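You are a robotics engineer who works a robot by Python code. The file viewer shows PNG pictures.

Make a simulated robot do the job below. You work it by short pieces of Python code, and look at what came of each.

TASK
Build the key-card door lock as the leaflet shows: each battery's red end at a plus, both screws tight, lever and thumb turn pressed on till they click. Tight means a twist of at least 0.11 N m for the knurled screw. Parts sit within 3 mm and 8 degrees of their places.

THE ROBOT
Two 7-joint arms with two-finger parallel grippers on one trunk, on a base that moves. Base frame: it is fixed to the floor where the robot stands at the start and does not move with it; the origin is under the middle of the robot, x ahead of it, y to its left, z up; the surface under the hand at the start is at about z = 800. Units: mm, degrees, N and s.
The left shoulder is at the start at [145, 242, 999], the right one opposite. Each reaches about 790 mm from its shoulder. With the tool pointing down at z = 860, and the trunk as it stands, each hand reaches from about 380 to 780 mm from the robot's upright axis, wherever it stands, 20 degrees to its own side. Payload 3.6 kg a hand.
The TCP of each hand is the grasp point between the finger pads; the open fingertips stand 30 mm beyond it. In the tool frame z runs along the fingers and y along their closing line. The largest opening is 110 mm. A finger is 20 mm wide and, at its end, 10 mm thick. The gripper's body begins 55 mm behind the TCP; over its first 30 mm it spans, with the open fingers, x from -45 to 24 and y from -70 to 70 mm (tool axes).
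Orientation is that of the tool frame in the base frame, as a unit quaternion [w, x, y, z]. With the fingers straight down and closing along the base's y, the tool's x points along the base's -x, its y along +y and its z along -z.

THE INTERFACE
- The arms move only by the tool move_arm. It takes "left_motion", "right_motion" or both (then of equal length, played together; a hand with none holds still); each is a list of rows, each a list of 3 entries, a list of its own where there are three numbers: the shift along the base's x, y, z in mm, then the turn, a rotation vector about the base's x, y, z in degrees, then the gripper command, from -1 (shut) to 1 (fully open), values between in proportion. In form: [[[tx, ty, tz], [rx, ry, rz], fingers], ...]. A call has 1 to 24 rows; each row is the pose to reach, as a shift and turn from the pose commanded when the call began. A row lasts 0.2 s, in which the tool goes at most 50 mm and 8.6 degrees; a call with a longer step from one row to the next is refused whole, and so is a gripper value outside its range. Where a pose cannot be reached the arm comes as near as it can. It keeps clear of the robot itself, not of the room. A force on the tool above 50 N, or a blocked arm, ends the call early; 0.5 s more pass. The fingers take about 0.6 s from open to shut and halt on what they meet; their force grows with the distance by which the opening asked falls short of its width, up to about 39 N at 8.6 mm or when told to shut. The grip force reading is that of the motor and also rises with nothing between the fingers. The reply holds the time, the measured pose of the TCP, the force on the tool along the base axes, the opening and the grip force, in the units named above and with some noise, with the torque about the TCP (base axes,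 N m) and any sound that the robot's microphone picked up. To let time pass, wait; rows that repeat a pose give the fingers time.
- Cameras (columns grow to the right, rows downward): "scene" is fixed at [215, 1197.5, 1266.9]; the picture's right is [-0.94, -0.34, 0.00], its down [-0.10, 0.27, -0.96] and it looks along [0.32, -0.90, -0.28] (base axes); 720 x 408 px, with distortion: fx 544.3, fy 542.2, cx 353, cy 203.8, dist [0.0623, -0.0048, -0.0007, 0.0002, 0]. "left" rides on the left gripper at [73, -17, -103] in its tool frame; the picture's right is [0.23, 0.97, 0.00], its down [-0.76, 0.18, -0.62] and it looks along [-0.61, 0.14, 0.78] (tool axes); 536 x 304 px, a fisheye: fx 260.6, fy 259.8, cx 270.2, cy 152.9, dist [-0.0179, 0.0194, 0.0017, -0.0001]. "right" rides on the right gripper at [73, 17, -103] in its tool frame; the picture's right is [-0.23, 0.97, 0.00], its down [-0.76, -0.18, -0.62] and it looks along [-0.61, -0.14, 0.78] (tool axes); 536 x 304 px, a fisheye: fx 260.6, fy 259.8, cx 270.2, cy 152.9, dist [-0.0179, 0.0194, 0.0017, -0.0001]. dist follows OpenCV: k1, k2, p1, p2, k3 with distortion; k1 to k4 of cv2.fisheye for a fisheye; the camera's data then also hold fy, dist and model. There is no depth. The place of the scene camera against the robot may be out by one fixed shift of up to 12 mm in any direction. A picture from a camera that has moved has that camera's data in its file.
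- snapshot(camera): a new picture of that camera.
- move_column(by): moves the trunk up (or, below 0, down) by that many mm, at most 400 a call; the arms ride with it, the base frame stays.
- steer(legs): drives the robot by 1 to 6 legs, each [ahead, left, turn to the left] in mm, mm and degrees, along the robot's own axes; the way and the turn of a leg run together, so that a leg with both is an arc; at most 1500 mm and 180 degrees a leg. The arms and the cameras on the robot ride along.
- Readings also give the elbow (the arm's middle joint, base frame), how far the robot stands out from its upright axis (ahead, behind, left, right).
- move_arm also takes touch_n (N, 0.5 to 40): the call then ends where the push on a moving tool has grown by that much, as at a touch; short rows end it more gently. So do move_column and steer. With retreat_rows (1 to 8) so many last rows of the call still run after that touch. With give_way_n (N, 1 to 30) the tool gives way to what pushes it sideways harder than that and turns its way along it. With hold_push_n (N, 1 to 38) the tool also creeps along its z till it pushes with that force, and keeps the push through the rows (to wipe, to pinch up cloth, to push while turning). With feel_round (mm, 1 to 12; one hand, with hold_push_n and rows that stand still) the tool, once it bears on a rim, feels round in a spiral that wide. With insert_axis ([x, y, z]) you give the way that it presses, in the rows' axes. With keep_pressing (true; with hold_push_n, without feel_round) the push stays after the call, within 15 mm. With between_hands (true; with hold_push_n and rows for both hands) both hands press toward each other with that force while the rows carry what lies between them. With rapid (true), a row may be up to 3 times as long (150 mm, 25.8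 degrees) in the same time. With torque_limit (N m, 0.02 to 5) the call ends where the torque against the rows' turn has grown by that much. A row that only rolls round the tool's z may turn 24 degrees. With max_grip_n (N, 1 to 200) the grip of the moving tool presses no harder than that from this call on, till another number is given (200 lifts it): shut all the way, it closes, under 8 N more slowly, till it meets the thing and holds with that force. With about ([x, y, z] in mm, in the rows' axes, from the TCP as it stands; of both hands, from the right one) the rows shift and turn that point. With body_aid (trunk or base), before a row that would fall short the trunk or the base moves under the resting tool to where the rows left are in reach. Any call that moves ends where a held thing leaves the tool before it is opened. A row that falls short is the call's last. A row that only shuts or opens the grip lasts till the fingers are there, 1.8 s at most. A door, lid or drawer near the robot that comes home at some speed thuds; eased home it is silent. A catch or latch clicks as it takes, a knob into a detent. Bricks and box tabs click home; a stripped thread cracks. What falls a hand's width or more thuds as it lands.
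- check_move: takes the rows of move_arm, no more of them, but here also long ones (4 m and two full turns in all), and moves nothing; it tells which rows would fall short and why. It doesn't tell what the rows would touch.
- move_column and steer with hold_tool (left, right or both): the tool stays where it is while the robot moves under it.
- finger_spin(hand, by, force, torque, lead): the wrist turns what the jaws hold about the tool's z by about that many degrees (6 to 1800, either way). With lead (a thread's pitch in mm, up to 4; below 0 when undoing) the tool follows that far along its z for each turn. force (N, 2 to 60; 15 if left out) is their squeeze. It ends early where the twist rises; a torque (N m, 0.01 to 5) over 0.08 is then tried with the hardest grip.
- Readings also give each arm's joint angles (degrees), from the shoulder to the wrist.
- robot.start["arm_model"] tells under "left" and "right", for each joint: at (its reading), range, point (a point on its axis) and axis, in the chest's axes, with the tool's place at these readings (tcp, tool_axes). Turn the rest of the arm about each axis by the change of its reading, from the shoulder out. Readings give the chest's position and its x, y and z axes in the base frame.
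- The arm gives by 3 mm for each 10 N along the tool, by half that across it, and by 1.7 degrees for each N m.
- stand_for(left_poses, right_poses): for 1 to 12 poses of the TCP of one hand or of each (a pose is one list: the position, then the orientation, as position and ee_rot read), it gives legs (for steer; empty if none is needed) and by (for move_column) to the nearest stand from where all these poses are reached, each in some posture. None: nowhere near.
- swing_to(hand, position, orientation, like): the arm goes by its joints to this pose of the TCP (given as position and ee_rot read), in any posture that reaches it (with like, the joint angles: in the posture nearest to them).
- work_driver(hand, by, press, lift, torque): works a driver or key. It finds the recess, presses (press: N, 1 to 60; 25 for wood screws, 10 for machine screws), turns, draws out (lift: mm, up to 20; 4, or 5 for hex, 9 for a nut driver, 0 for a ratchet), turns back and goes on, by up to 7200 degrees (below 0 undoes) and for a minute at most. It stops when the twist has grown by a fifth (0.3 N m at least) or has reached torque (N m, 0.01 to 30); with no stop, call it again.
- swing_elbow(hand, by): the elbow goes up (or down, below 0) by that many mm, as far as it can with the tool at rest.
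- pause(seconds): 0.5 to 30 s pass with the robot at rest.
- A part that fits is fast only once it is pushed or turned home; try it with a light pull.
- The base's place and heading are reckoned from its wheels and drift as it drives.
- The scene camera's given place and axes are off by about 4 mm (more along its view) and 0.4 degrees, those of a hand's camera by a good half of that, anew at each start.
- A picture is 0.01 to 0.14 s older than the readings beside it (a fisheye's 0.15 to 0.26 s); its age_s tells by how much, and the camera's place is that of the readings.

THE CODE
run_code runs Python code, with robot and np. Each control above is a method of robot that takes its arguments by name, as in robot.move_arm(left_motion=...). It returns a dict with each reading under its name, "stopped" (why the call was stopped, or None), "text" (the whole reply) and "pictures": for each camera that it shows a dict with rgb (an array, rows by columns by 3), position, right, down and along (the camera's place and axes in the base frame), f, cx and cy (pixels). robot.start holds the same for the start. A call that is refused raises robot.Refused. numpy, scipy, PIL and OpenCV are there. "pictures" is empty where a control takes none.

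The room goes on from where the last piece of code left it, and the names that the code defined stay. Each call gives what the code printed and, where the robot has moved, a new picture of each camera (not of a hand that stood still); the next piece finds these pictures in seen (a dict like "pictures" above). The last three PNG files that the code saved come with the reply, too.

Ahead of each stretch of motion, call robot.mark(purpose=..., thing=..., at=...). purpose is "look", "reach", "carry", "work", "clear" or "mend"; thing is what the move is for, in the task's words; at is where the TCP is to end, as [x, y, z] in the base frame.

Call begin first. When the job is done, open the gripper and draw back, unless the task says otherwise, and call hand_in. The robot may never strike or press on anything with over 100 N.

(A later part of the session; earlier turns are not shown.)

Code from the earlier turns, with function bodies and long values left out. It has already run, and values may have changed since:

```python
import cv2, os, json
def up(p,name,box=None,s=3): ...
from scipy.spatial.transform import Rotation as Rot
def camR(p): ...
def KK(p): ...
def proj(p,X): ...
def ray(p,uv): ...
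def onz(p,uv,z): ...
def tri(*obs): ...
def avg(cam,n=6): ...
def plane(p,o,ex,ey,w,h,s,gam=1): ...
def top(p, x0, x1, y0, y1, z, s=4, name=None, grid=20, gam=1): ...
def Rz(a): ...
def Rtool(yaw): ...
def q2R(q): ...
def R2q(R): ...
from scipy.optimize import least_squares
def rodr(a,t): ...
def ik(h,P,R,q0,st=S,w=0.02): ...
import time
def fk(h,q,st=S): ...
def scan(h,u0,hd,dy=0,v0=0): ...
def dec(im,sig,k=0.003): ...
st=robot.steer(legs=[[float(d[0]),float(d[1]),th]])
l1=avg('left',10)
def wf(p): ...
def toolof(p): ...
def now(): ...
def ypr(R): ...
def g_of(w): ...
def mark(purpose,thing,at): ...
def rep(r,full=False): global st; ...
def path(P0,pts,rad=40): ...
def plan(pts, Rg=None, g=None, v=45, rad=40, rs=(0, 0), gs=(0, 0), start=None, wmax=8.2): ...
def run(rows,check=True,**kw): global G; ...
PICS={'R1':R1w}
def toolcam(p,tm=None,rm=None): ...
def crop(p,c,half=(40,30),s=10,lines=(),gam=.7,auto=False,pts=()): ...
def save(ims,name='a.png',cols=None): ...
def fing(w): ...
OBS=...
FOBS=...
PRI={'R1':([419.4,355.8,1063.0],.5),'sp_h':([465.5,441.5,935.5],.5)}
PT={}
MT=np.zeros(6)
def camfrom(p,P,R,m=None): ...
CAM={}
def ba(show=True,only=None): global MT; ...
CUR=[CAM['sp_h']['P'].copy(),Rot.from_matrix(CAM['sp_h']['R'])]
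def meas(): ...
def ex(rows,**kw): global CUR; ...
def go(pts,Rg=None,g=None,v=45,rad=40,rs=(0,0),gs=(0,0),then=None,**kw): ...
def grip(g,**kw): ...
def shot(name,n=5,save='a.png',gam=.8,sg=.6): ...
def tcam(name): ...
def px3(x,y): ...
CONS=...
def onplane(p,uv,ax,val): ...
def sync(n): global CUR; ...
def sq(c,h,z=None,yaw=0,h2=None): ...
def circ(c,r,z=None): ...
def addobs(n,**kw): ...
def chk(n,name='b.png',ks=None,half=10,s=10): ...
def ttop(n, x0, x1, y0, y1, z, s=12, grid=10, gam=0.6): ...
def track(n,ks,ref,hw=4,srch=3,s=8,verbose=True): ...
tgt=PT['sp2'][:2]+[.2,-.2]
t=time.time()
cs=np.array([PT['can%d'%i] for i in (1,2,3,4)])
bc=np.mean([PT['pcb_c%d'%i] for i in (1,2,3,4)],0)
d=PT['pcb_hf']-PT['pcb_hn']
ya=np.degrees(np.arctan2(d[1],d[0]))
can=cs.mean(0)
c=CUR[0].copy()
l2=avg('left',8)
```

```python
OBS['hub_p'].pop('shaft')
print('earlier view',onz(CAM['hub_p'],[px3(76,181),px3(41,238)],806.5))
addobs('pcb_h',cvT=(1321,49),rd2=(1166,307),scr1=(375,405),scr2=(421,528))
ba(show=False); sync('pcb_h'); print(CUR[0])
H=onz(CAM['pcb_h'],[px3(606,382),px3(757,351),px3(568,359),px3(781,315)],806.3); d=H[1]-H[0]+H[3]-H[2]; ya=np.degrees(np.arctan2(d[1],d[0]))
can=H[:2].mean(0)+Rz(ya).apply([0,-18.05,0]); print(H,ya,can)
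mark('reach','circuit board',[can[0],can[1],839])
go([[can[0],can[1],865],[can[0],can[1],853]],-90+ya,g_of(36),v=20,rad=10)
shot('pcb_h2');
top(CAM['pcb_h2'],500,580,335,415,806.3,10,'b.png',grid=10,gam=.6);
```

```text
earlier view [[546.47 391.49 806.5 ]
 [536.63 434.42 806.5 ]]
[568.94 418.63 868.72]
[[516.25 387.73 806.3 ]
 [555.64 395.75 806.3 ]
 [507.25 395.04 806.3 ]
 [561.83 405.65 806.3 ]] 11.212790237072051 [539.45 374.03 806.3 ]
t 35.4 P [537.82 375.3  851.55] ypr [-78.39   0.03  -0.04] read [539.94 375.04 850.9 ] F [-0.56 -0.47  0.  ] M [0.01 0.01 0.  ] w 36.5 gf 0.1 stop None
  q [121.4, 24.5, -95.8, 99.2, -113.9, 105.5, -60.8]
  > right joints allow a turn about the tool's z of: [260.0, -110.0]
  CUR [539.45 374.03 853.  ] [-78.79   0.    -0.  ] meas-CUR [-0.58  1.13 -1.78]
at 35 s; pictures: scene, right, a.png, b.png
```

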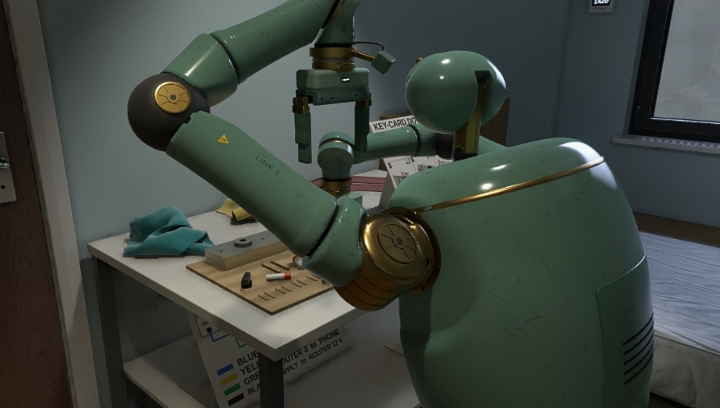

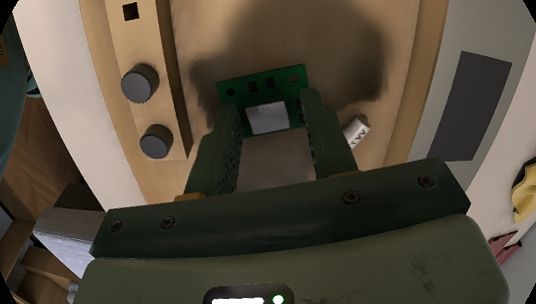

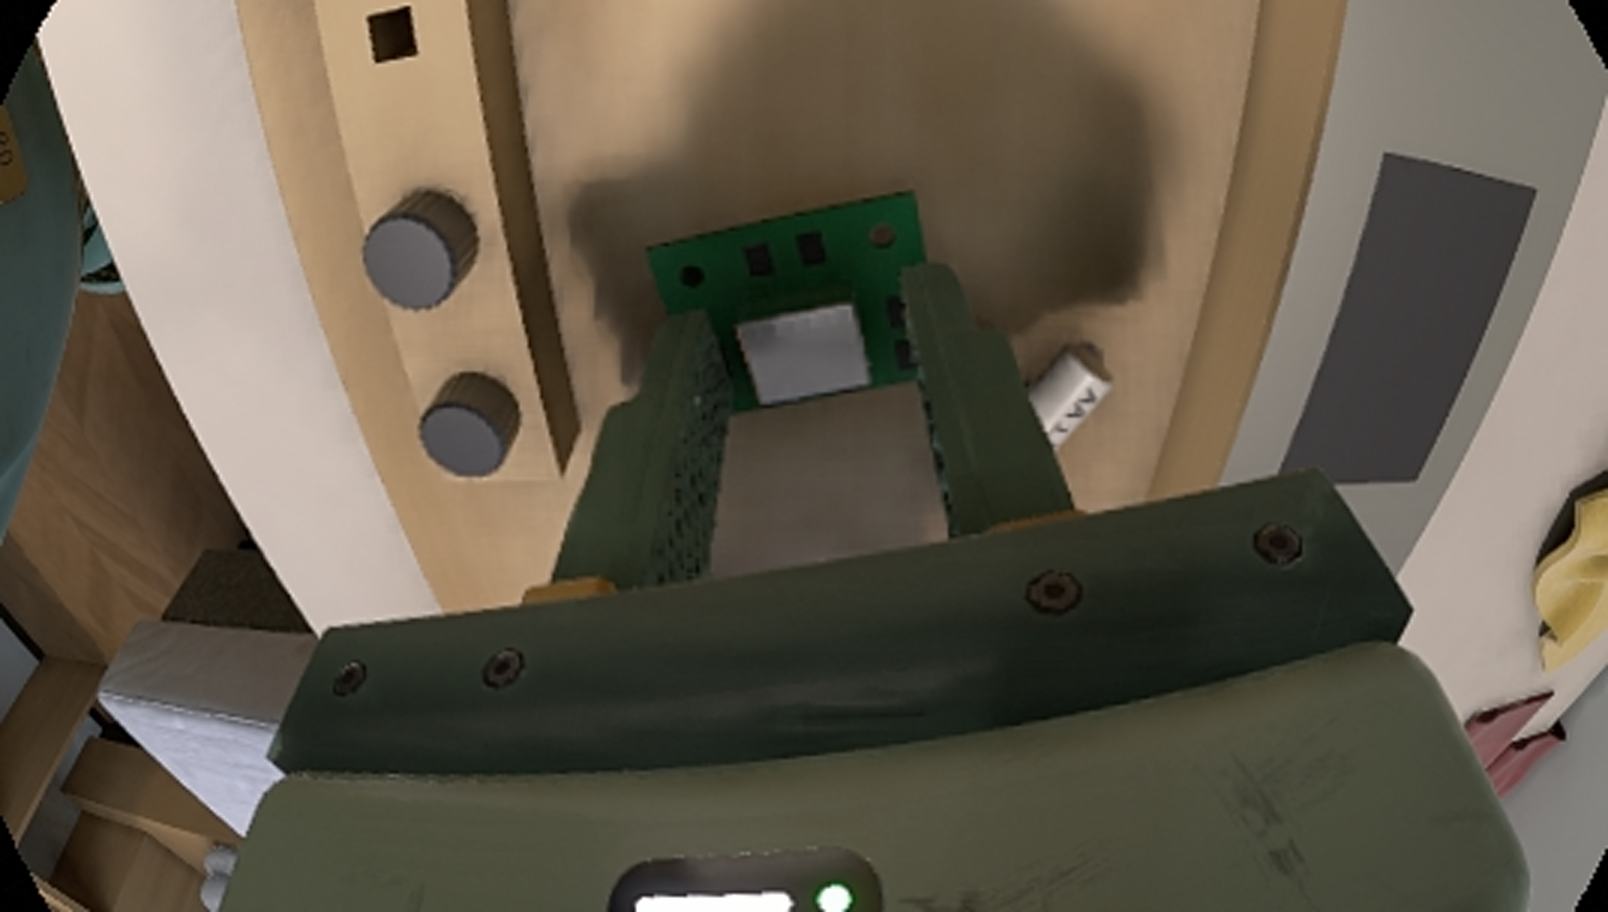

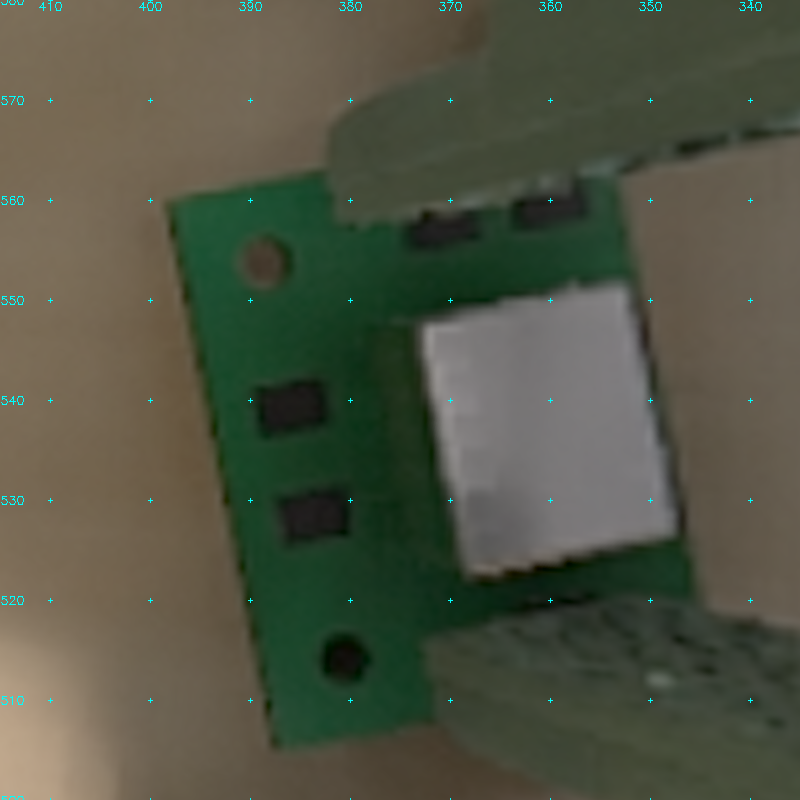

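```python
addobs('pcb_h',rackh=(349,229.5),rd3=(1336,322))
addobs('pcb_h2',rd2=(1385,152),rd3=(1537,189),scr1=(409,263),scr2=(462,440),rackh=(392,35))
ba(show=False); 
for n in ['pcb_h','pcb_h2']: print(n,CAM[n]['P'],[(k,(proj(CAM[n],PT[k])-OBS[n][k]).round(1)) for k in OBS[n]])
print(onz(CAM['pcb_h'],[px3(606,382),px3(757,351)],806.3)); print(onz(CAM['pcb_h2'],[px3(692,276),px3(882,235)],806.3))
print(tri((CAM['pcb_h'],px3(606,382)),(CAM['pcb_h2'],px3(692,276))))
a=avg('right',3); time.sleep(2); b=avg('right',3)
save([crop(x,(265,95),(55,45),5) for x in (seen['right'],PICS['pcb_h2'],a,b)],'b.png',2)
```

```text
pcb_h [569.14 418.43 868.89] [('cvT', array([ 0.1, -0.1])), ('rd2', array([-0.1,  0. ])), ('scr1', array([-0.1, -0.1])), ('scr2', array([0.2, 0. ])), ('rackh', array([-0.1, -0. ])), ('rd3', array([0., 0.]))]
pcb_h2 [537.87 375.65 851.47] [('rd2', array([-0., -0.])), ('rd3', array([-0., -0.])), ('scr1', array([0.1, 0.1])), ('scr2', array([-0.4, -0.3])), ('rackh', array([0., 0.]))]
[[516.36 387.43 806.3 ]
 [555.82 395.44 806.3 ]]
[[513.05 381.98 806.3 ]
 [552.44 390.   806.3 ]]
(array([507.8 , 369.61, 778.66]), [array([0.3, 0.2]), array([-0.4, -0.3])])
at 35 s; pictures: b.png
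```

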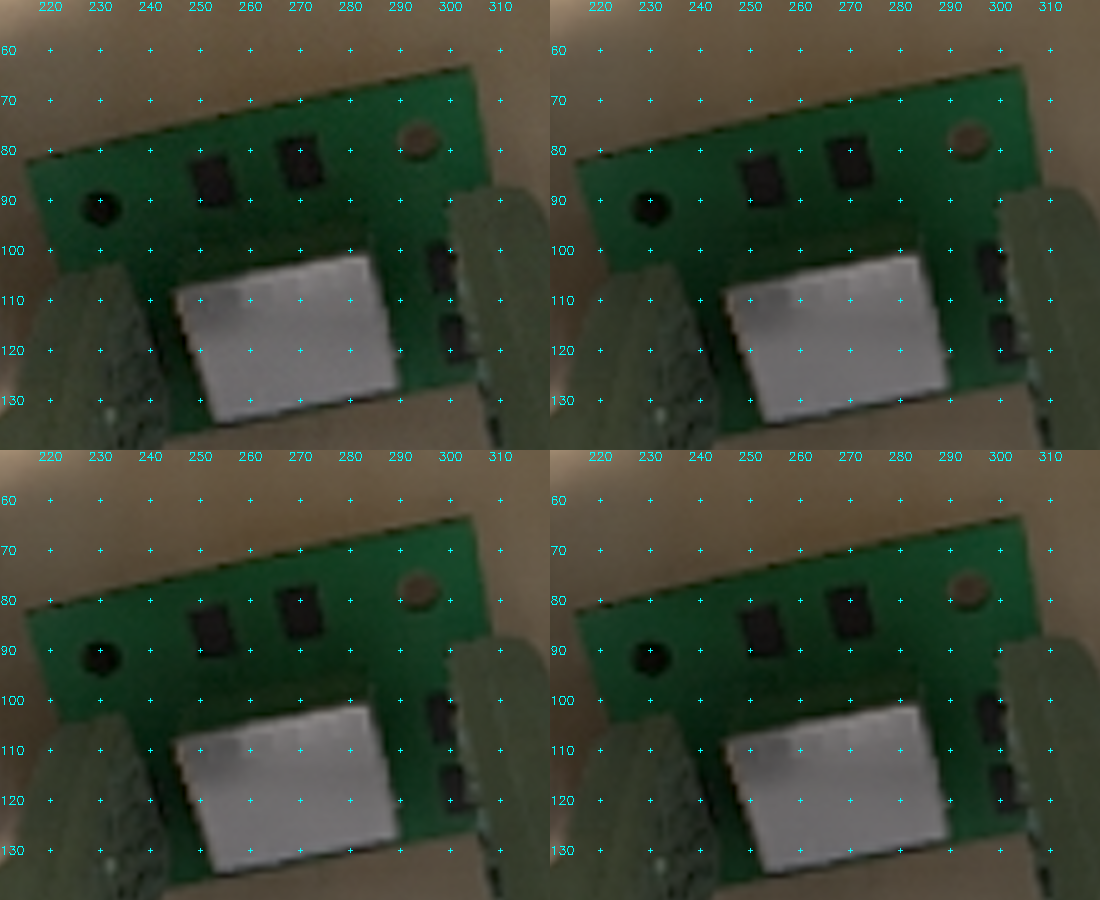

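```python
sync('pcb_h2')
H=onz(CAM['pcb_h2'],[px3(692,276),px3(882,235)],806.3); d=H[1]-H[0]; ya=np.degrees(np.arctan2(d[1],d[0]))
can=H.mean(0)+Rz(ya).apply([0,-18.05,0]); print(ya,can)
mark('reach','circuit board',[can[0],can[1],839.3])
go([[can[0],can[1],848.5],[can[0],can[1],839.3]],-90+ya,g_of(36),v=8,rad=4,then=-1)
shot('pcb_g');
```

```text
11.505363669715088 [536.35 368.3  806.3 ]
t 36.9 P [536.03 368.4  841.2 ] ypr [-78.91   0.17  -0.15] read [535.54 367.71 839.3 ] F [ 0.07 -0.41  2.1 ] M [-0.04  0.   -0.03] w 22.7 gf 38.8 stop None
  q [120.3, 25.7, -96.3, 100.6, -114.6, 104.5, -59.8]
  > right joints allow a turn about the tool's z of: [260.0, -110.0]
  CUR [536.35 368.3  839.3 ] [-78.49   0.    -0.  ] meas-CUR [-0.56 -0.24  0.95]
at 37 s; pictures: scene, right, a.png
```

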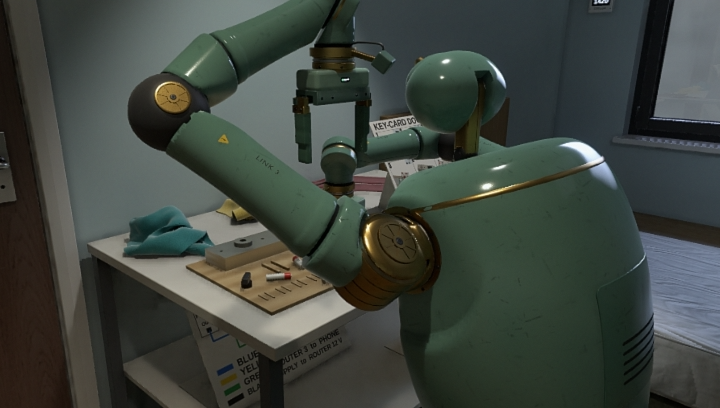

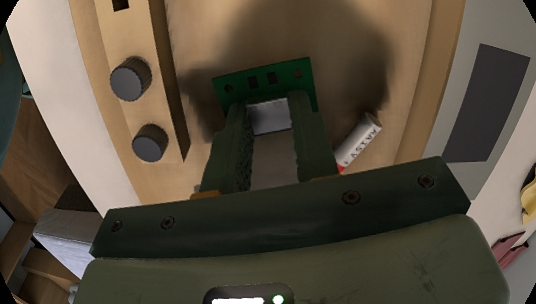

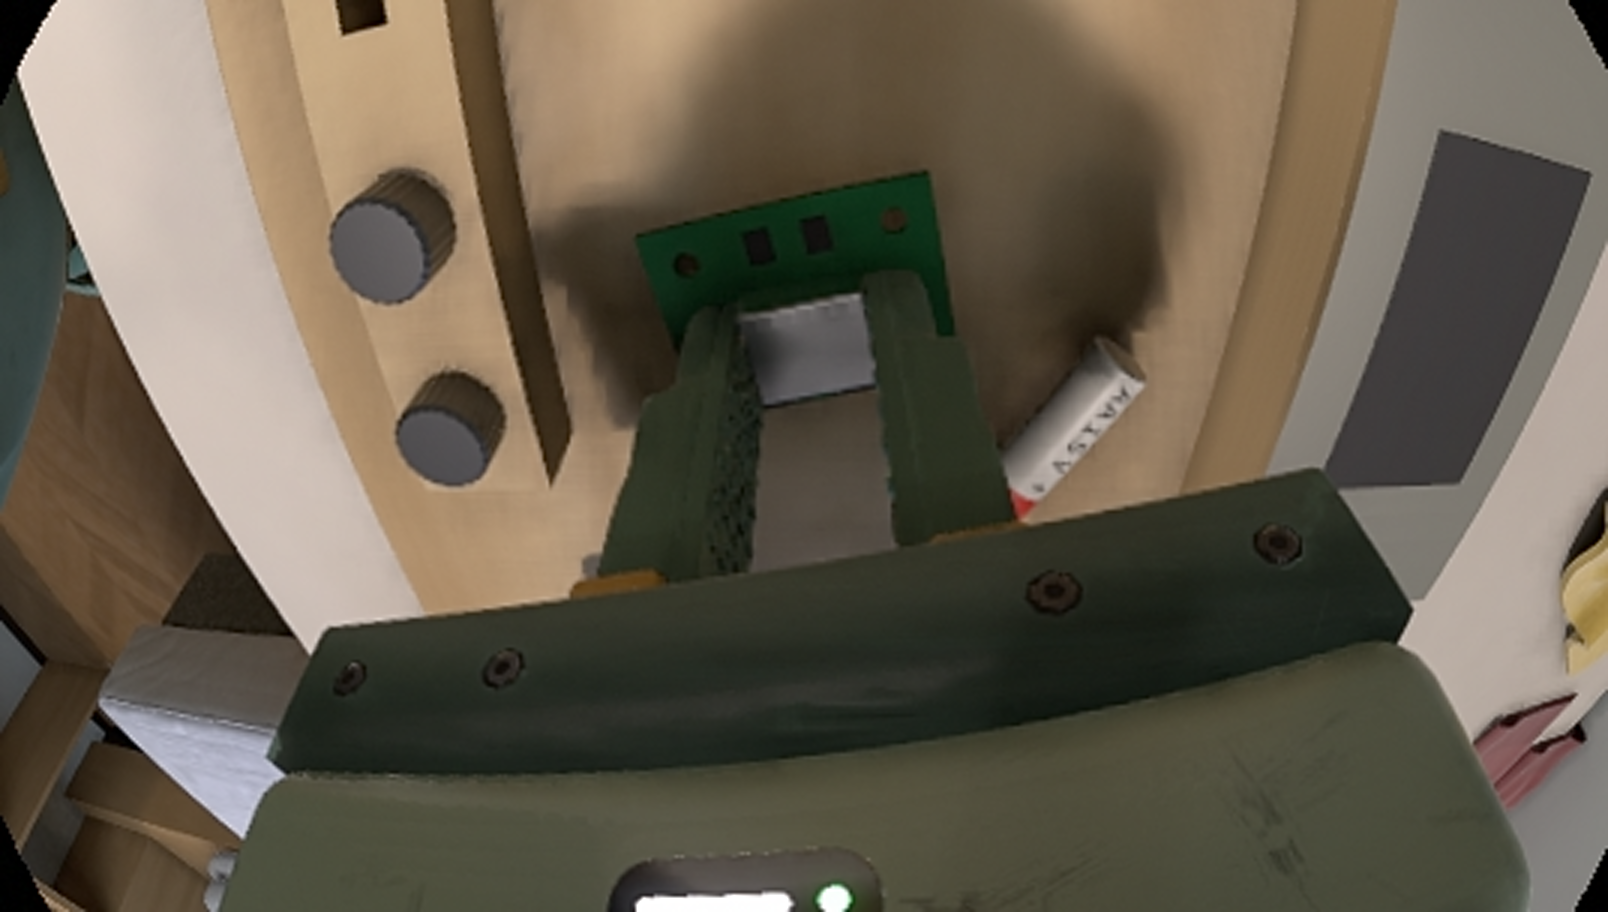

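```python
addobs('pcb_g',rd2=(1440,129),rd3=(1592,173),scr1=(379,252),scr2=(442,445))
ba(show=False); sync('pcb_g'); c=CUR[0].copy(); print(c)
zb=c[2]-806.3; Ht=onz(tcam('pcb_g'),[px3(686,265),px3(893,219)],zb); print(Ht,np.linalg.norm(Ht[1]-Ht[0]))
pm=(PT['pinF']+PT['pinN'])/2; print(PT['pinF'],PT['pinN'],PT['postA'],PT['postB'])
tg=pm-Rtool(-89.8).apply(Ht.mean(0)); print(tg)
mark('carry','circuit board',[tg[0],tg[1],880])
go([[c[0],c[1],950],[tg[0],tg[1],950],[tg[0],tg[1],920]],-89.8,rad=[70,22],rs=(40,30))
shot('pcb_c');
save([crop(PICS['pcb_c'],(265,80),(65,45),12,auto=True)],'b.png')
```

```text
[535.89 368.1  840.18]
[[ 18.4  -20.43  33.88]
 [ 18.56  19.75  33.88]] 40.183790570501
[460.01  43.07 851.83] [420.17  43.43 851.84] [439.98 172.36 863.75] [ 440.68 -104.06  863.75]
[440.5   24.77 885.71]
t 39.7 P [439.08  24.17 919.73] ypr [-89.75  -0.11   0.03] read [438.6   23.64 919.5 ] F [ 0.2  -0.46 -0.1 ] M [-0.01 -0.03  0.  ] w 22.7 gf 38.6 stop None
  q [149.7, 84.7, -109.7, 115.9, -127.6, 133.6, -107.3]
  > right joints allow a turn about the tool's z of: [280.0, -60.0]
  CUR [440.5   24.77 920.  ] [-89.8   0.   -0. ] meas-CUR [-1.66 -0.86 -0.39]
at 40 s; pictures: scene, right, a.png, b.png
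```

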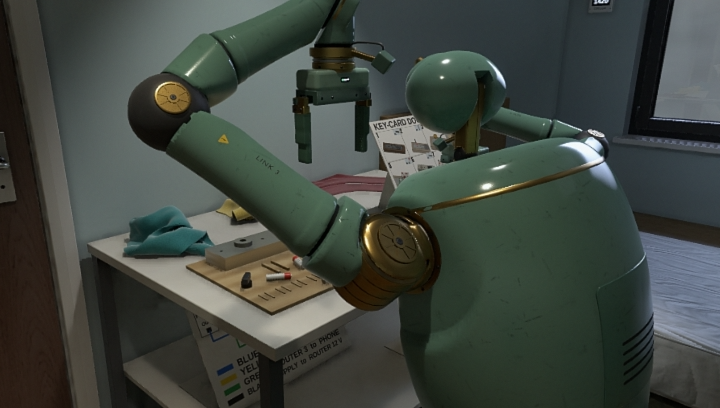

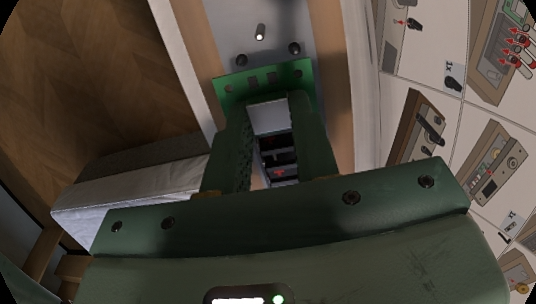

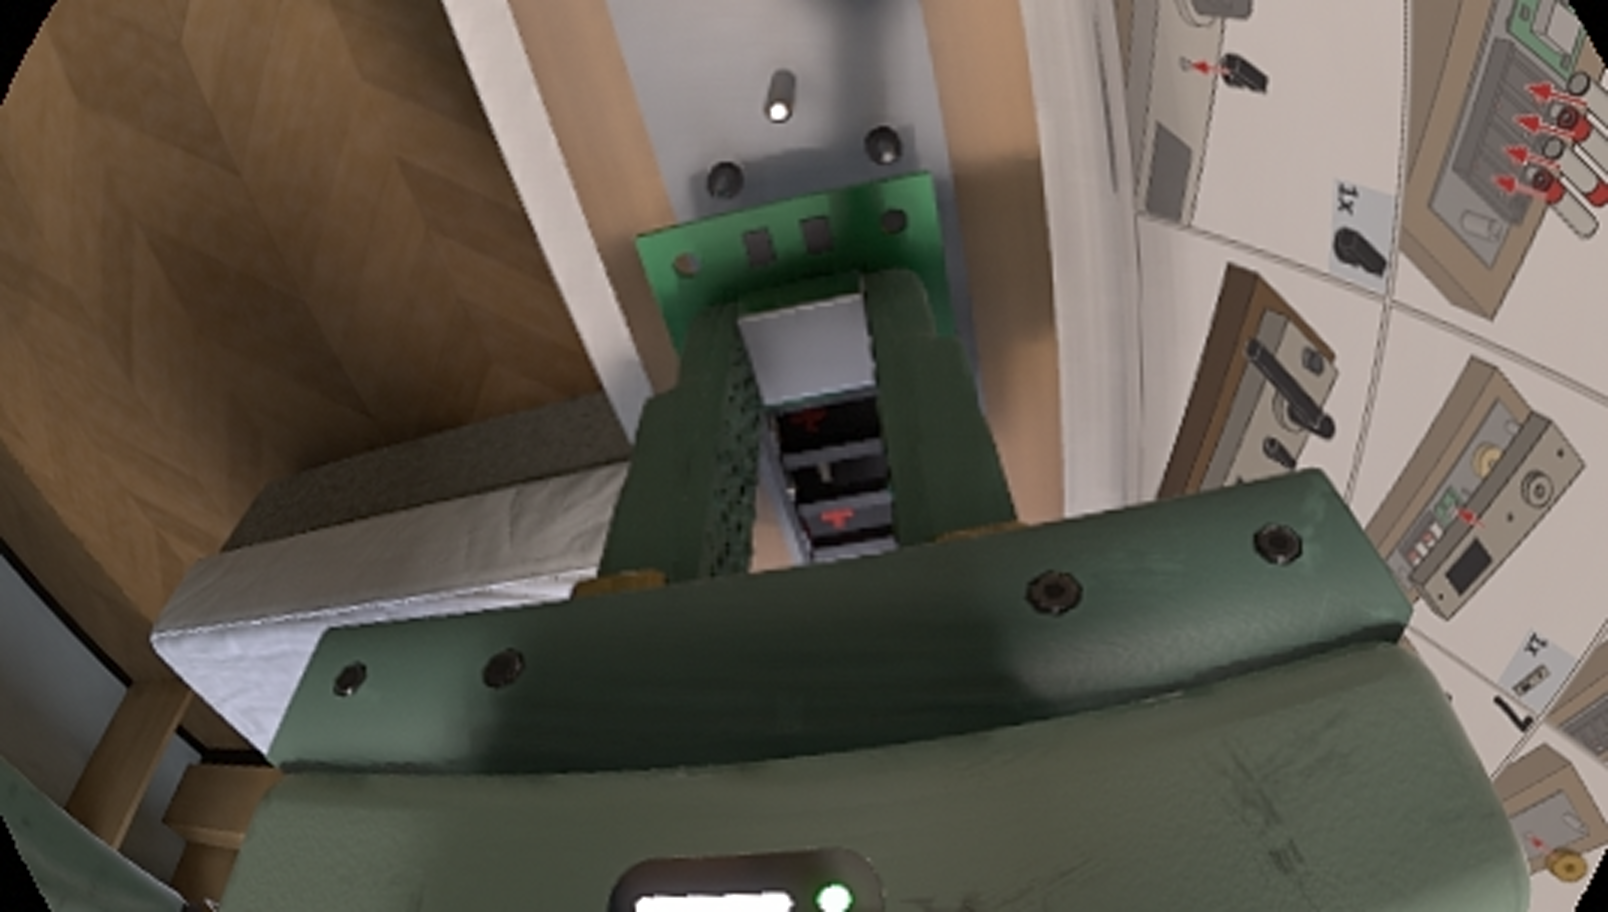

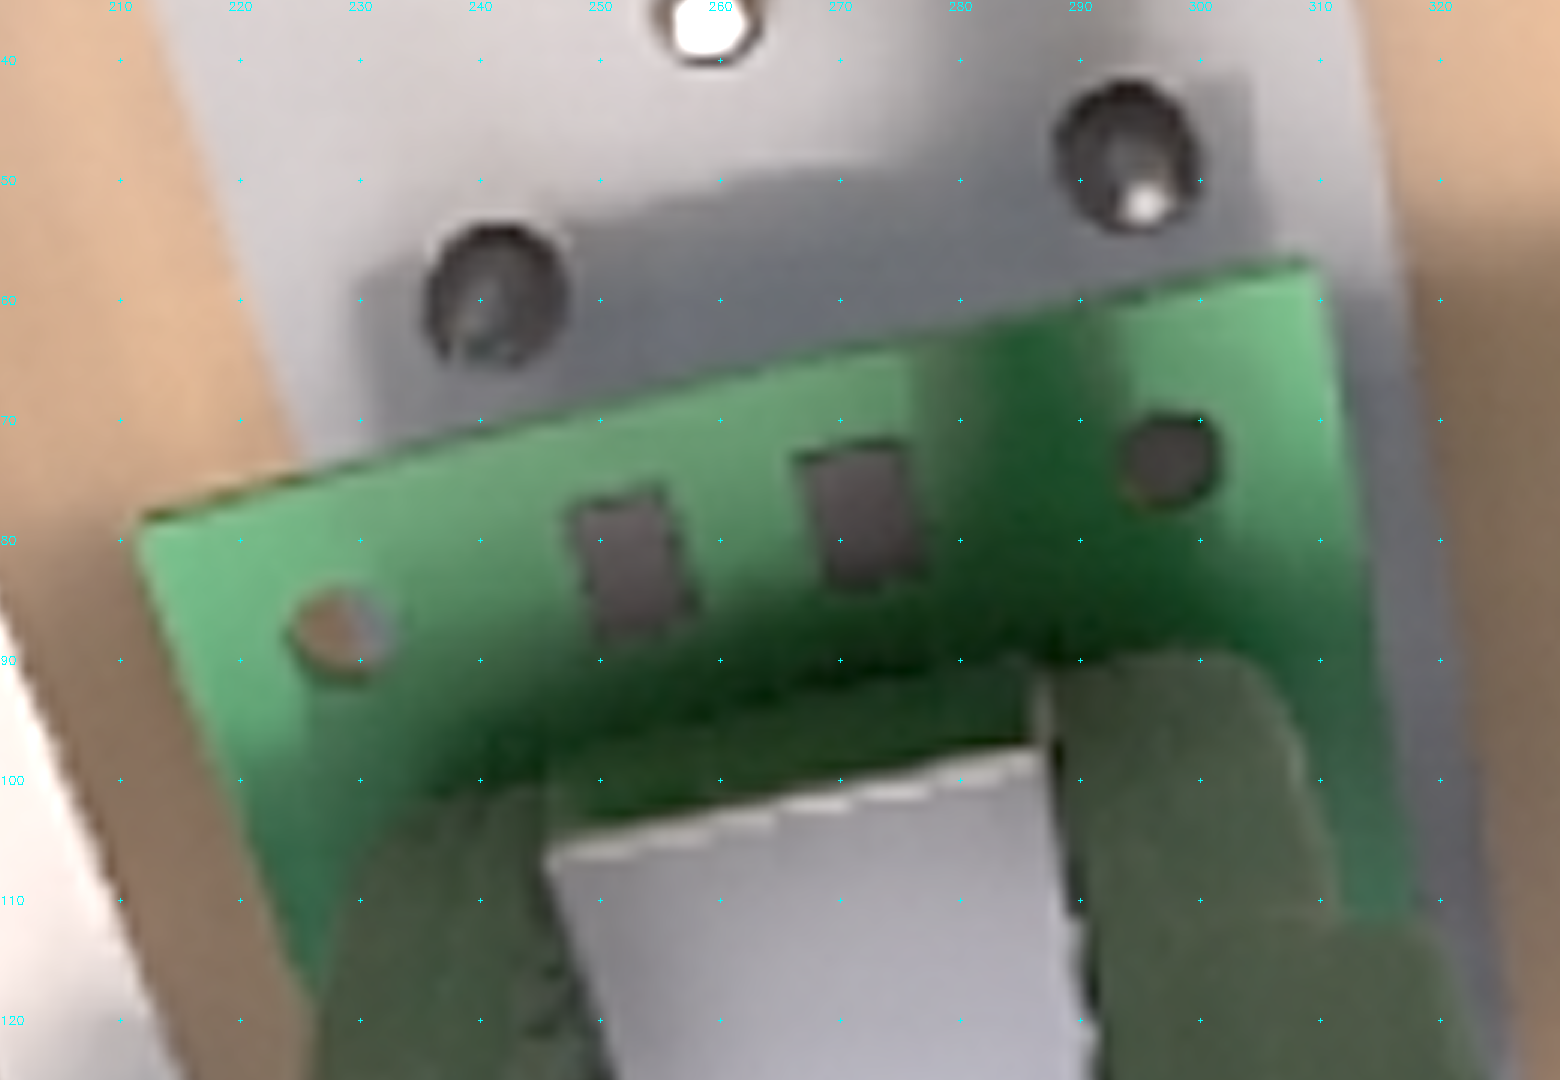

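```python
OBS['pcb_c']=dict(pinF=(295.3,51.8),pinN=(240.3,64.0),shaft=(259,36.7)); addobs('pcb_c',p4=(838,517),p2=(811,415))
ba(show=False); sync('pcb_c')
def resid(n): print(n,CAM[n]['P'],ypr(Rot.from_matrix(CAM[n]['R'])),[(k,(proj(CAM[n],PT[k])-OBS[n][k]).round(1).tolist()) for k in OBS[n] if k in PT])
resid('pcb_c')
Ht=onz(tcam('pcb_c'),[(228.5,88.0),(297.3,73.3)],zb-.3); pm=(PT['pinF']+PT['pinN'])/2
d1=Rtool(-90).apply(Ht[1]-Ht[0]); d2=PT['pinF']-PT['pinN']; yw=-90+np.degrees(np.arctan2(d2[1],d2[0])-np.arctan2(d1[1],d1[0]))
tg=pm-Rtool(yw).apply(Ht.mean(0)); print(Ht,pm,yw,tg)
go([[tg[0],tg[1],905],[tg[0],tg[1],889.5]],yw,v=8,rad=6,rs=(0,12))
shot('pcb_p');
save([crop(PICS['pcb_p'],(265,65),(65,45),12,auto=True)],'b.png')
```

```text
pcb_c [437.96  24.01 923.7 ] [-89.75  -0.09  -0.01] [('pinF', [0.3, 0.2]), ('pinN', [-0.6, -0.2]), ('shaft', [-0.0, -0.1]), ('p4', [0.1, 0.1]), ('p2', [-0.1, 0.6])]
[[ 18.47 -20.31  33.58]
 [ 18.33  19.62  33.58]] [440.44  43.47 851.84] -89.99339748794532 [440.79  25.07 885.42]
t 41.1 P [443.43  24.22 888.13] ypr [-89.72  -0.08   0.2 ] read [444.11  24.56 887.7 ] F [ 0.54 -1.95  7.4 ] M [0.06 0.15 0.05] w 22.7 gf 39.2 stop None
  q [144.7, 85.4, -110.5, 116.9, -125.4, 125.4, -102.5]
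  > right joints allow a turn about the tool's z of: [270.0, -70.0]
  CUR [440.79  25.07 889.5 ] [-89.99   0.    -0.  ] meas-CUR [ 2.97 -0.68 -1.59]
at 41 s; pictures: scene, right, a.png, b.png
```

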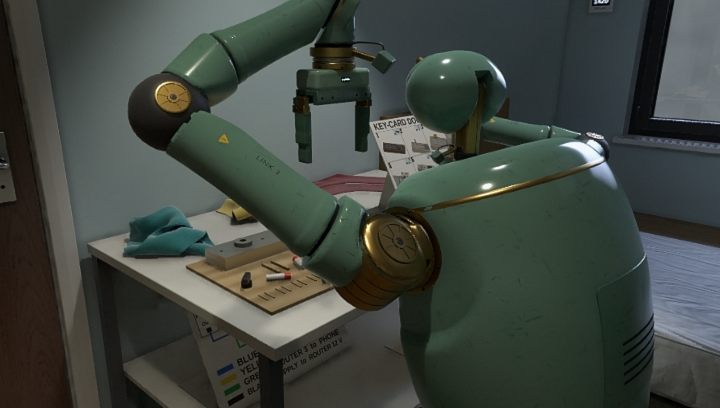

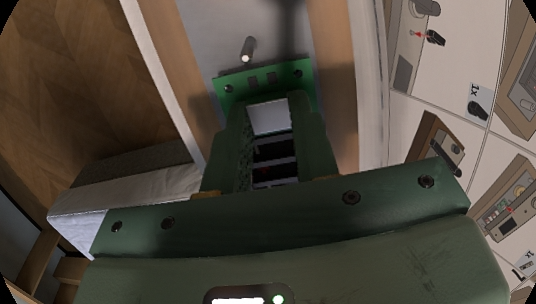

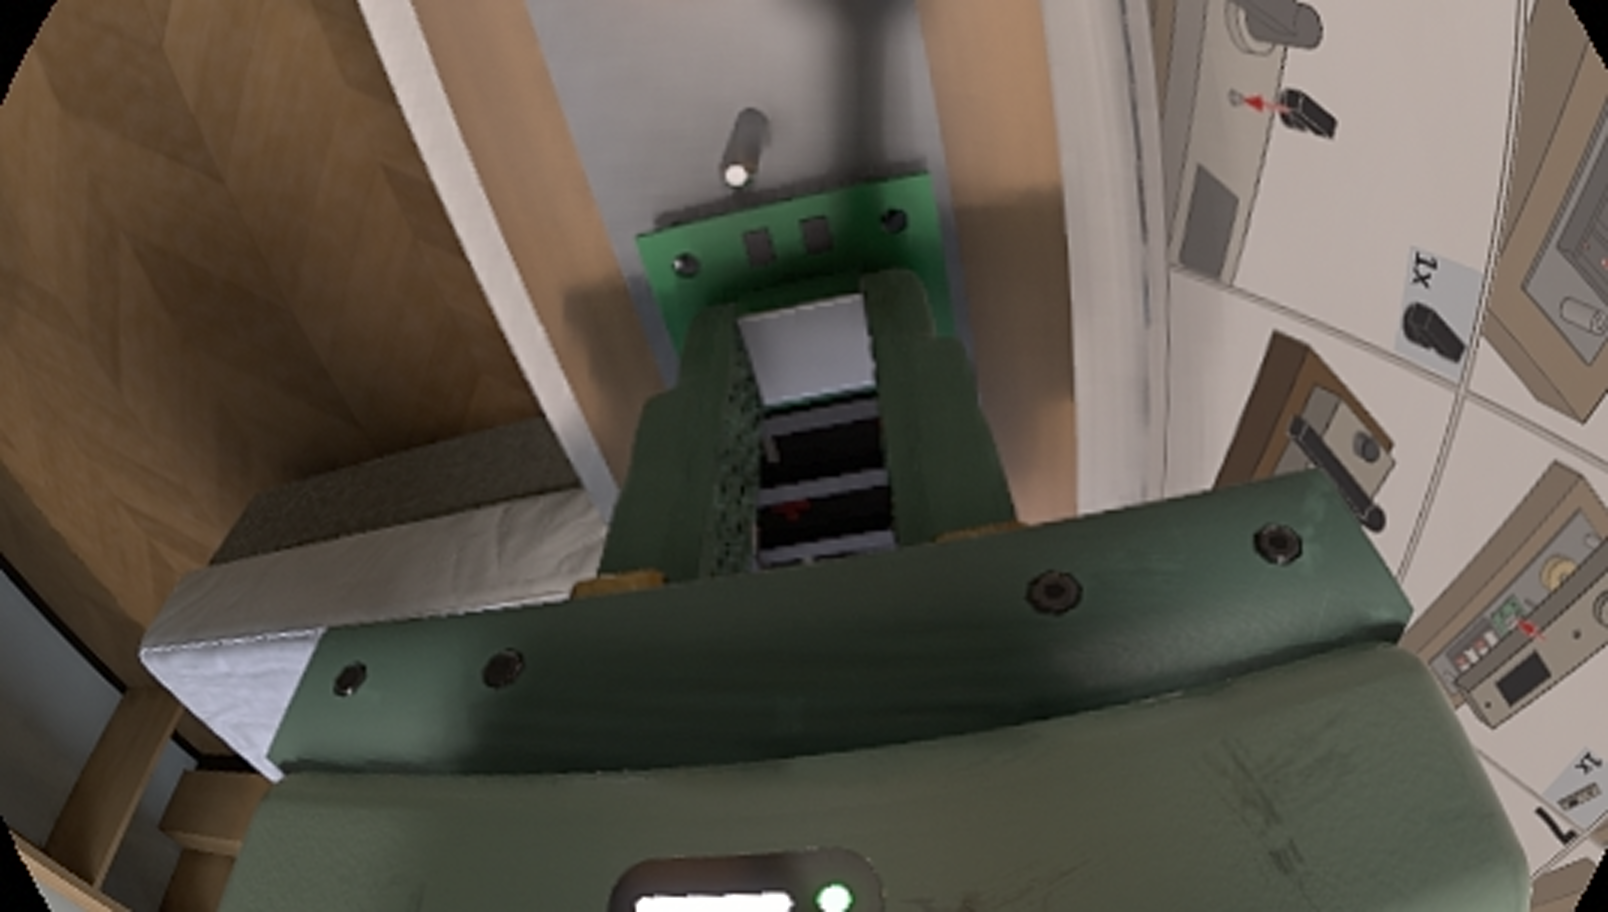

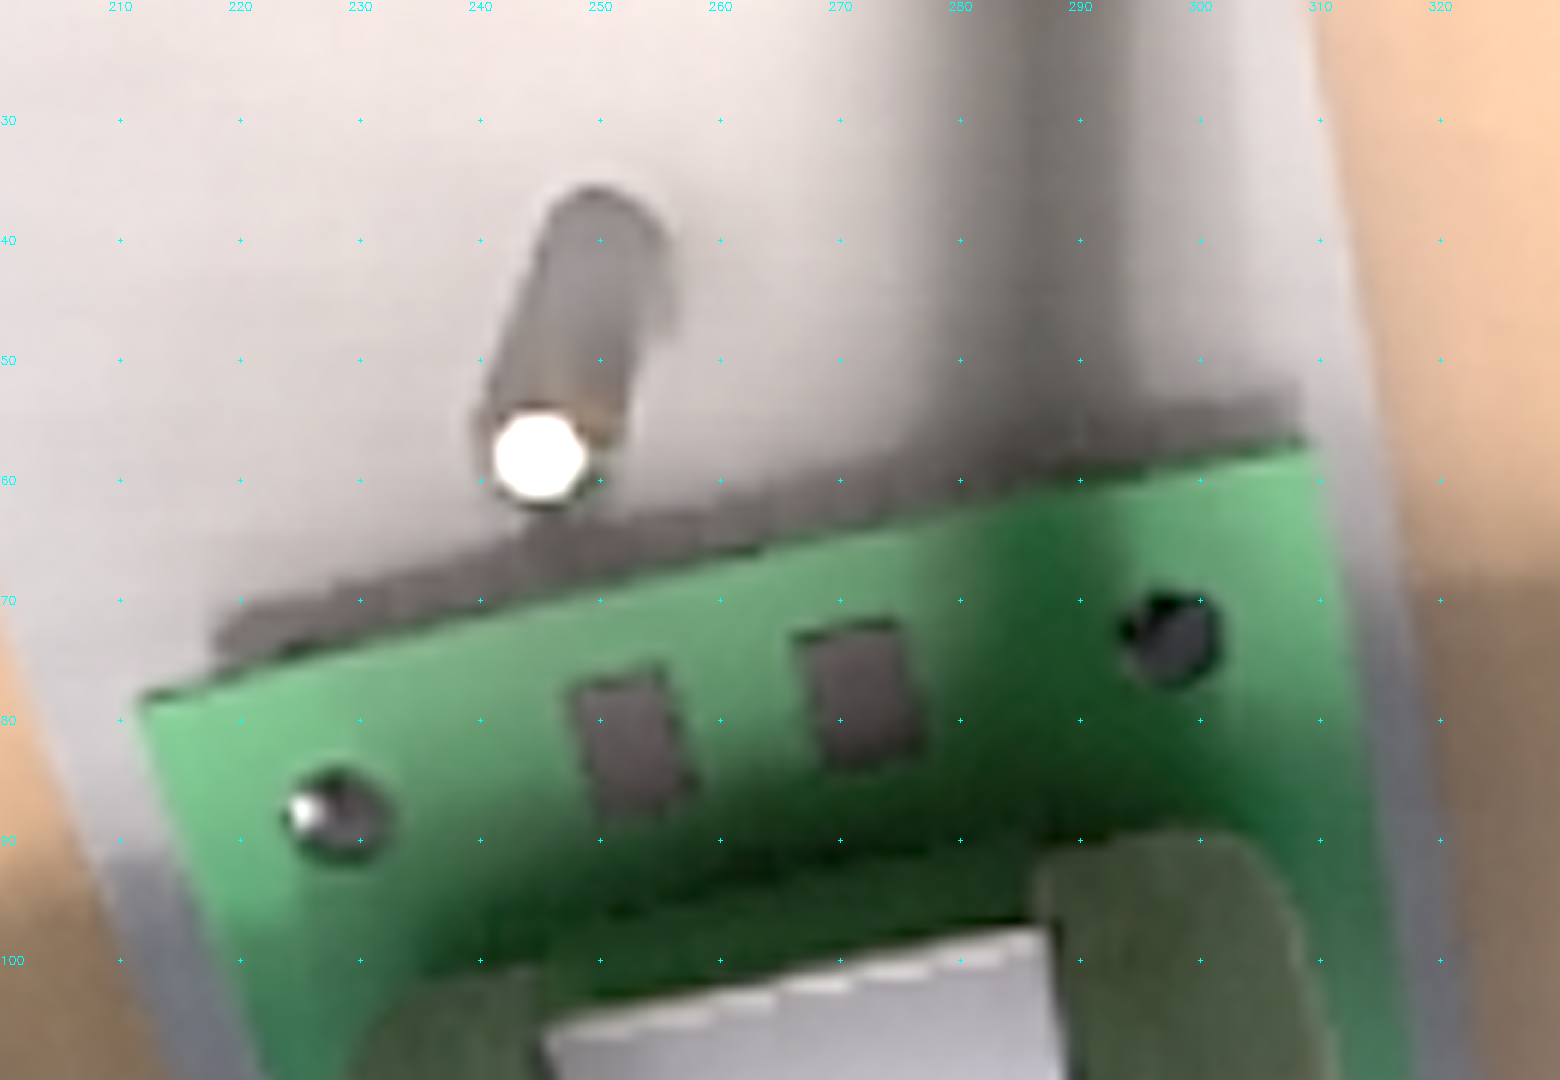

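```python
import inspect
def rob(r,c=2.): return np.sign(r)*np.sqrt(2*c*c*(np.sqrt(1+(r/c)**2)-1))
def ba(show=False):
    global MT
    vs=list(OBS); cnt={}
    for v in vs:
        for k in OBS[v]: cnt.setdefault(k,[]).append(v)
    ks=[k for k in cnt if len(cnt[k])>1]
    X0=[PT[k] if k in PT else tri(*[(CAM.get(v,PICS[v]),OBS[v][k]) for v in cnt[k]])[0] for k in ks]
    idx={v:[i for i,k in enumerate(ks) if k in OBS[v]] for v in vs}; uv={v:np.array([OBS[v][ks[i]] for i in idx[v]]) for v in vs}
    Rv={v:PICS[v]['tool'][1].as_matrix() for v in vs}
    def un(x):
        m=x[:6]; d=x[8:8+6*len(vs)].reshape(-1,6); X=x[8+6*len(vs):].reshape(-1,3); cs={}
        for v,e in zip(vs,d): cs[v]=camfrom(PICS[v],np.array(PRI[v][0])+e[:3],cv2.Rodrigues(np.radians(e[3:]))[0]@Rv[v],m)
        return m,d,X,cs
    def f(x):
        m,d,X,cs=un(x); r=[m[:3]/1.5,m[3:]/.2,[x[6]/.7,x[7]/.4]]
        tc=camfrom(PICS['R1'],np.zeros(3),np.eye(3),m)
        r.append(((proj(tc,[(a*(9.5+x[6]),y,30+x[7]) for a,y,_ in FOBS])-[o for _,_,o in FOBS])/.6).ravel())
        for v,e in zip(vs,d):
            sg=PRI[v][1]
            r+= [e[:3]/(sg if sg<2 else np.array([sg,sg,.7])),e[3:]/(.08 if sg<2 else np.array([.12,.12,.4]))]
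            if idx[v]: r.append(rob((proj(cs[v],X[idx[v]])-uv[v])/.4).ravel())
        D=dict(zip(ks,X))
        for c in CONS: r.append(np.atleast_1d(c(D)))
        return np.concatenate(r)
    s=least_squares(f,np.r_[MT,0,0,np.zeros(6*len(vs)),np.ravel(X0)],max_nfev=8,diff_step=None)
    m,d,X,cs=un(s.x); MT=m.copy(); CAM.update(cs); PT.update(dict(zip(ks,X)))
    if show:
        print('mount',m,s.x[6:8])
        for v,e in zip(vs,d):
            res=proj(cs[v],X[idx[v]])-uv[v]
            print(v,cs[v]['P'],'d',e,'rms',res.std().round(2),[(ks[i],a.round(1)) for i,a in zip(idx[v],res) if np.abs(a).max()>.8])
        print('; '.join(f'{k} {PT[k]}' for k in ks))
OBS['pcb_c'].pop('p2');OBS['pcb_c'].pop('p4')
OBS['pcb_p']=dict(shaft=(245,57.8))
ba(True)
tc=tcam('pcb_p')
print('holes',onz(tc,[(228.3,88.0),(297.3,73.3)],33.6))
print('pins seen',onz(tc,[(224,87.3),(292.5,72.5)],35.2))
print('pins fit',[(CAM['pcb_p']['R'].T@(PT[k]-CAM['pcb_p']['P'])) for k in ('pinN','pinF')])
```

```text
mount [-0.96 -0.46 -0.05 -0.12  0.05 -0.05] [-0.18  0.31]
R1 [ 419.46  355.34 1062.82] d [ 0.06 -0.46 -0.18  0.02 -0.01 -0.02] rms 0.31 [('plNB', array([ 1. , -0.3]))]
sp_h [465.95 441.33 935.37] d [ 0.45 -0.17 -0.13 -0.02  0.03  0.01] rms 0.26 []
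sp_g [467.26 443.35 882.19] d [ 0.59  0.11  0.6  -0.   -0.05  0.02] rms 0.25 []
R0 [ 424.8    86.83 1062.29] d [-0.59 -2.01 -0.48 -0.02  0.01  0.11] rms 0.26 [('sF', array([0.8, 0.2]))]
hole_h [437.37 117.79 934.05] d [-0.38  0.23 -0.32  0.    0.    0.01] rms 0.22 []
sp_in [441.2  117.72 913.76] d [-0.32  0.07 -0.04 -0.    0.    0.01] rms 0.1 []
sp_in2 [439.78 116.39 895.12] d [-0.04  0.36 -0.05  0.    0.    0.  ] rms 0.04 []
sp_free [440.18 115.9  909.51] d [ 0.03  0.21 -0.62  0.02 -0.01  0.06] rms 0.28 []
hub_h [515.9  358.93 883.58] d [-0.97 -0.06 -0.88 -0.03  0.02 -0.09] rms 0.26 [('plNA', array([-0.8, -0.1]))]
hub_g [519.54 356.41 838.67] d [ 0.89 -0.95  0.58 -0.06 -0.01 -0.02] rms 0.28 [('plFA', array([0.8, 0.3]))]
hub_c [442.   154.78 941.16] d [ 0.32  0.36  0.4   0.08 -0.02 -0.02] rms 0.23 []
hub_p [442.39 115.75 929.54] d [ 0.84 -0.13  0.94 -0.04 -0.03  0.03] rms 0.23 []
hub_in [439.57 114.95 873.98] d [ 0.76  0.05 -0.93  0.06 -0.02  0.02] rms 0.29 []
pcb_h [569.19 418.46 868.86] d [-0.17  0.47 -0.    0.01 -0.    0.01] rms 0.12 []
pcb_h2 [537.94 375.62 851.43] d [-1.22  1.02 -0.68 -0.    0.01 -0.03] rms 0.13 []
pcb_g [535.92 368.1  840.24] d [-0.15 -0.08  0.46  0.   -0.01  0.01] rms 0.18 []
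pcb_c [437.75  23.38 920.71] d [-1.92 -0.96  0.9  -0.02  0.03  0.01] rms 0.58 [('pinN', array([-1.2,  0.2]))]
pcb_p [443.31  25.01 888.46] d [ 1.03  0.28 -0.25 -0.   -0.   -0.01] rms 0.16 []
sp_top [466.78 442.84 877.91]; pcb_hn [546.09 430.46 806.41]; pcb_hf [584.99 439.24 806.39]; pcb_c1 [536.21 436.41 806.39]; pcb_c2 [546.43 393.04 806.37]; pcb_c3 [601.06 405.46 806.39]; pcb_c4 [590.87 448.93 806.48]; scr1 [466.47 402.36 835.55]; scr2 [466.13 362.94 835.9 ]; cvB [665.4  316.09 834.71]; cvT [667.28 483.55 835.48]; rd1 [641.62 345.75 835.89]; rd2 [642.94 424.43 836.09]; hub [518.82 358.18 816.86]; postA [440.12 172.43 863.82]; postB [ 440.98 -103.57  863.82]; hole [440.3  116.32 839.46]; plNA [404.32 183.85 839.49]; plFA [475.02 184.56 839.41]; plNB [ 405.62 -116.47  839.47]; plFB [ 476.5  -115.52  839.46]; shaft [440.45  64.48 875.28]; pinF [460.14  43.47 852.01]; pinN [420.6   43.69 852.03]; can1 [555.96 423.54 816.4 ]; can4 [578.49 428.75 817.25]; can3 [582.78 410.28 817.25]; can2 [560.2  405.48 818.92]; p1 [456.79 -11.27 842.11]; p2 [425.04 -31.37 842.11]; p3 [456.85 -51.16 842.11]; p4 [425.   -71.64 842.11]; sN [420.88  13.97 844.39]; sF [460.64  13.73 844.38]; sp2 [440.56 116.7  891.96]; rackh [467.34 442.68 825.17]; rd3 [688.96 424.1  837.06]
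holes [[ 18.48 -20.41  33.6 ]
 [ 18.29  19.63  33.6 ]]
pins seen [[ 18.94 -23.16  35.2 ]
 [ 18.7   17.11  35.2 ]]
pins fit [array([ 18.66, -22.68,  36.46]), array([18.26, 16.86, 36.54])]
at 41 s; pictures: none, as the robot has not moved
```

```python
sync('pcb_p'); c=CUR[0].copy()
mark('mend','circuit board',c+[-2.6,.3,0])
go([c+[0,0,3.2],c+[-2.6,.3,3.2]],None,v=3,rad=1.5)
shot('pcb_p2',save=None);
save([crop(PICS['pcb_p2'],(265,65),(65,45),12,auto=True)],'b.png')
```

```text
t 42.1 P [439.98  23.93 890.8 ] ypr [-89.93  -0.17   0.04] read [440.87  24.21 889.  ] F [-1.25  0.1  -0.4 ] M [-0.    0.01  0.03] w 22.5 gf 39.1 stop None
  q [145.1, 85.9, -110.1, 117.5, -126.0, 126.4, -102.8]
  > right joints allow a turn about the tool's z of: [270.0, -70.0]
  CUR [440.71  25.31 891.66] [-89.74  -0.09   0.19] meas-CUR [-0.29 -1.25 -1.76]
at 42 s; pictures: scene, b.png
```

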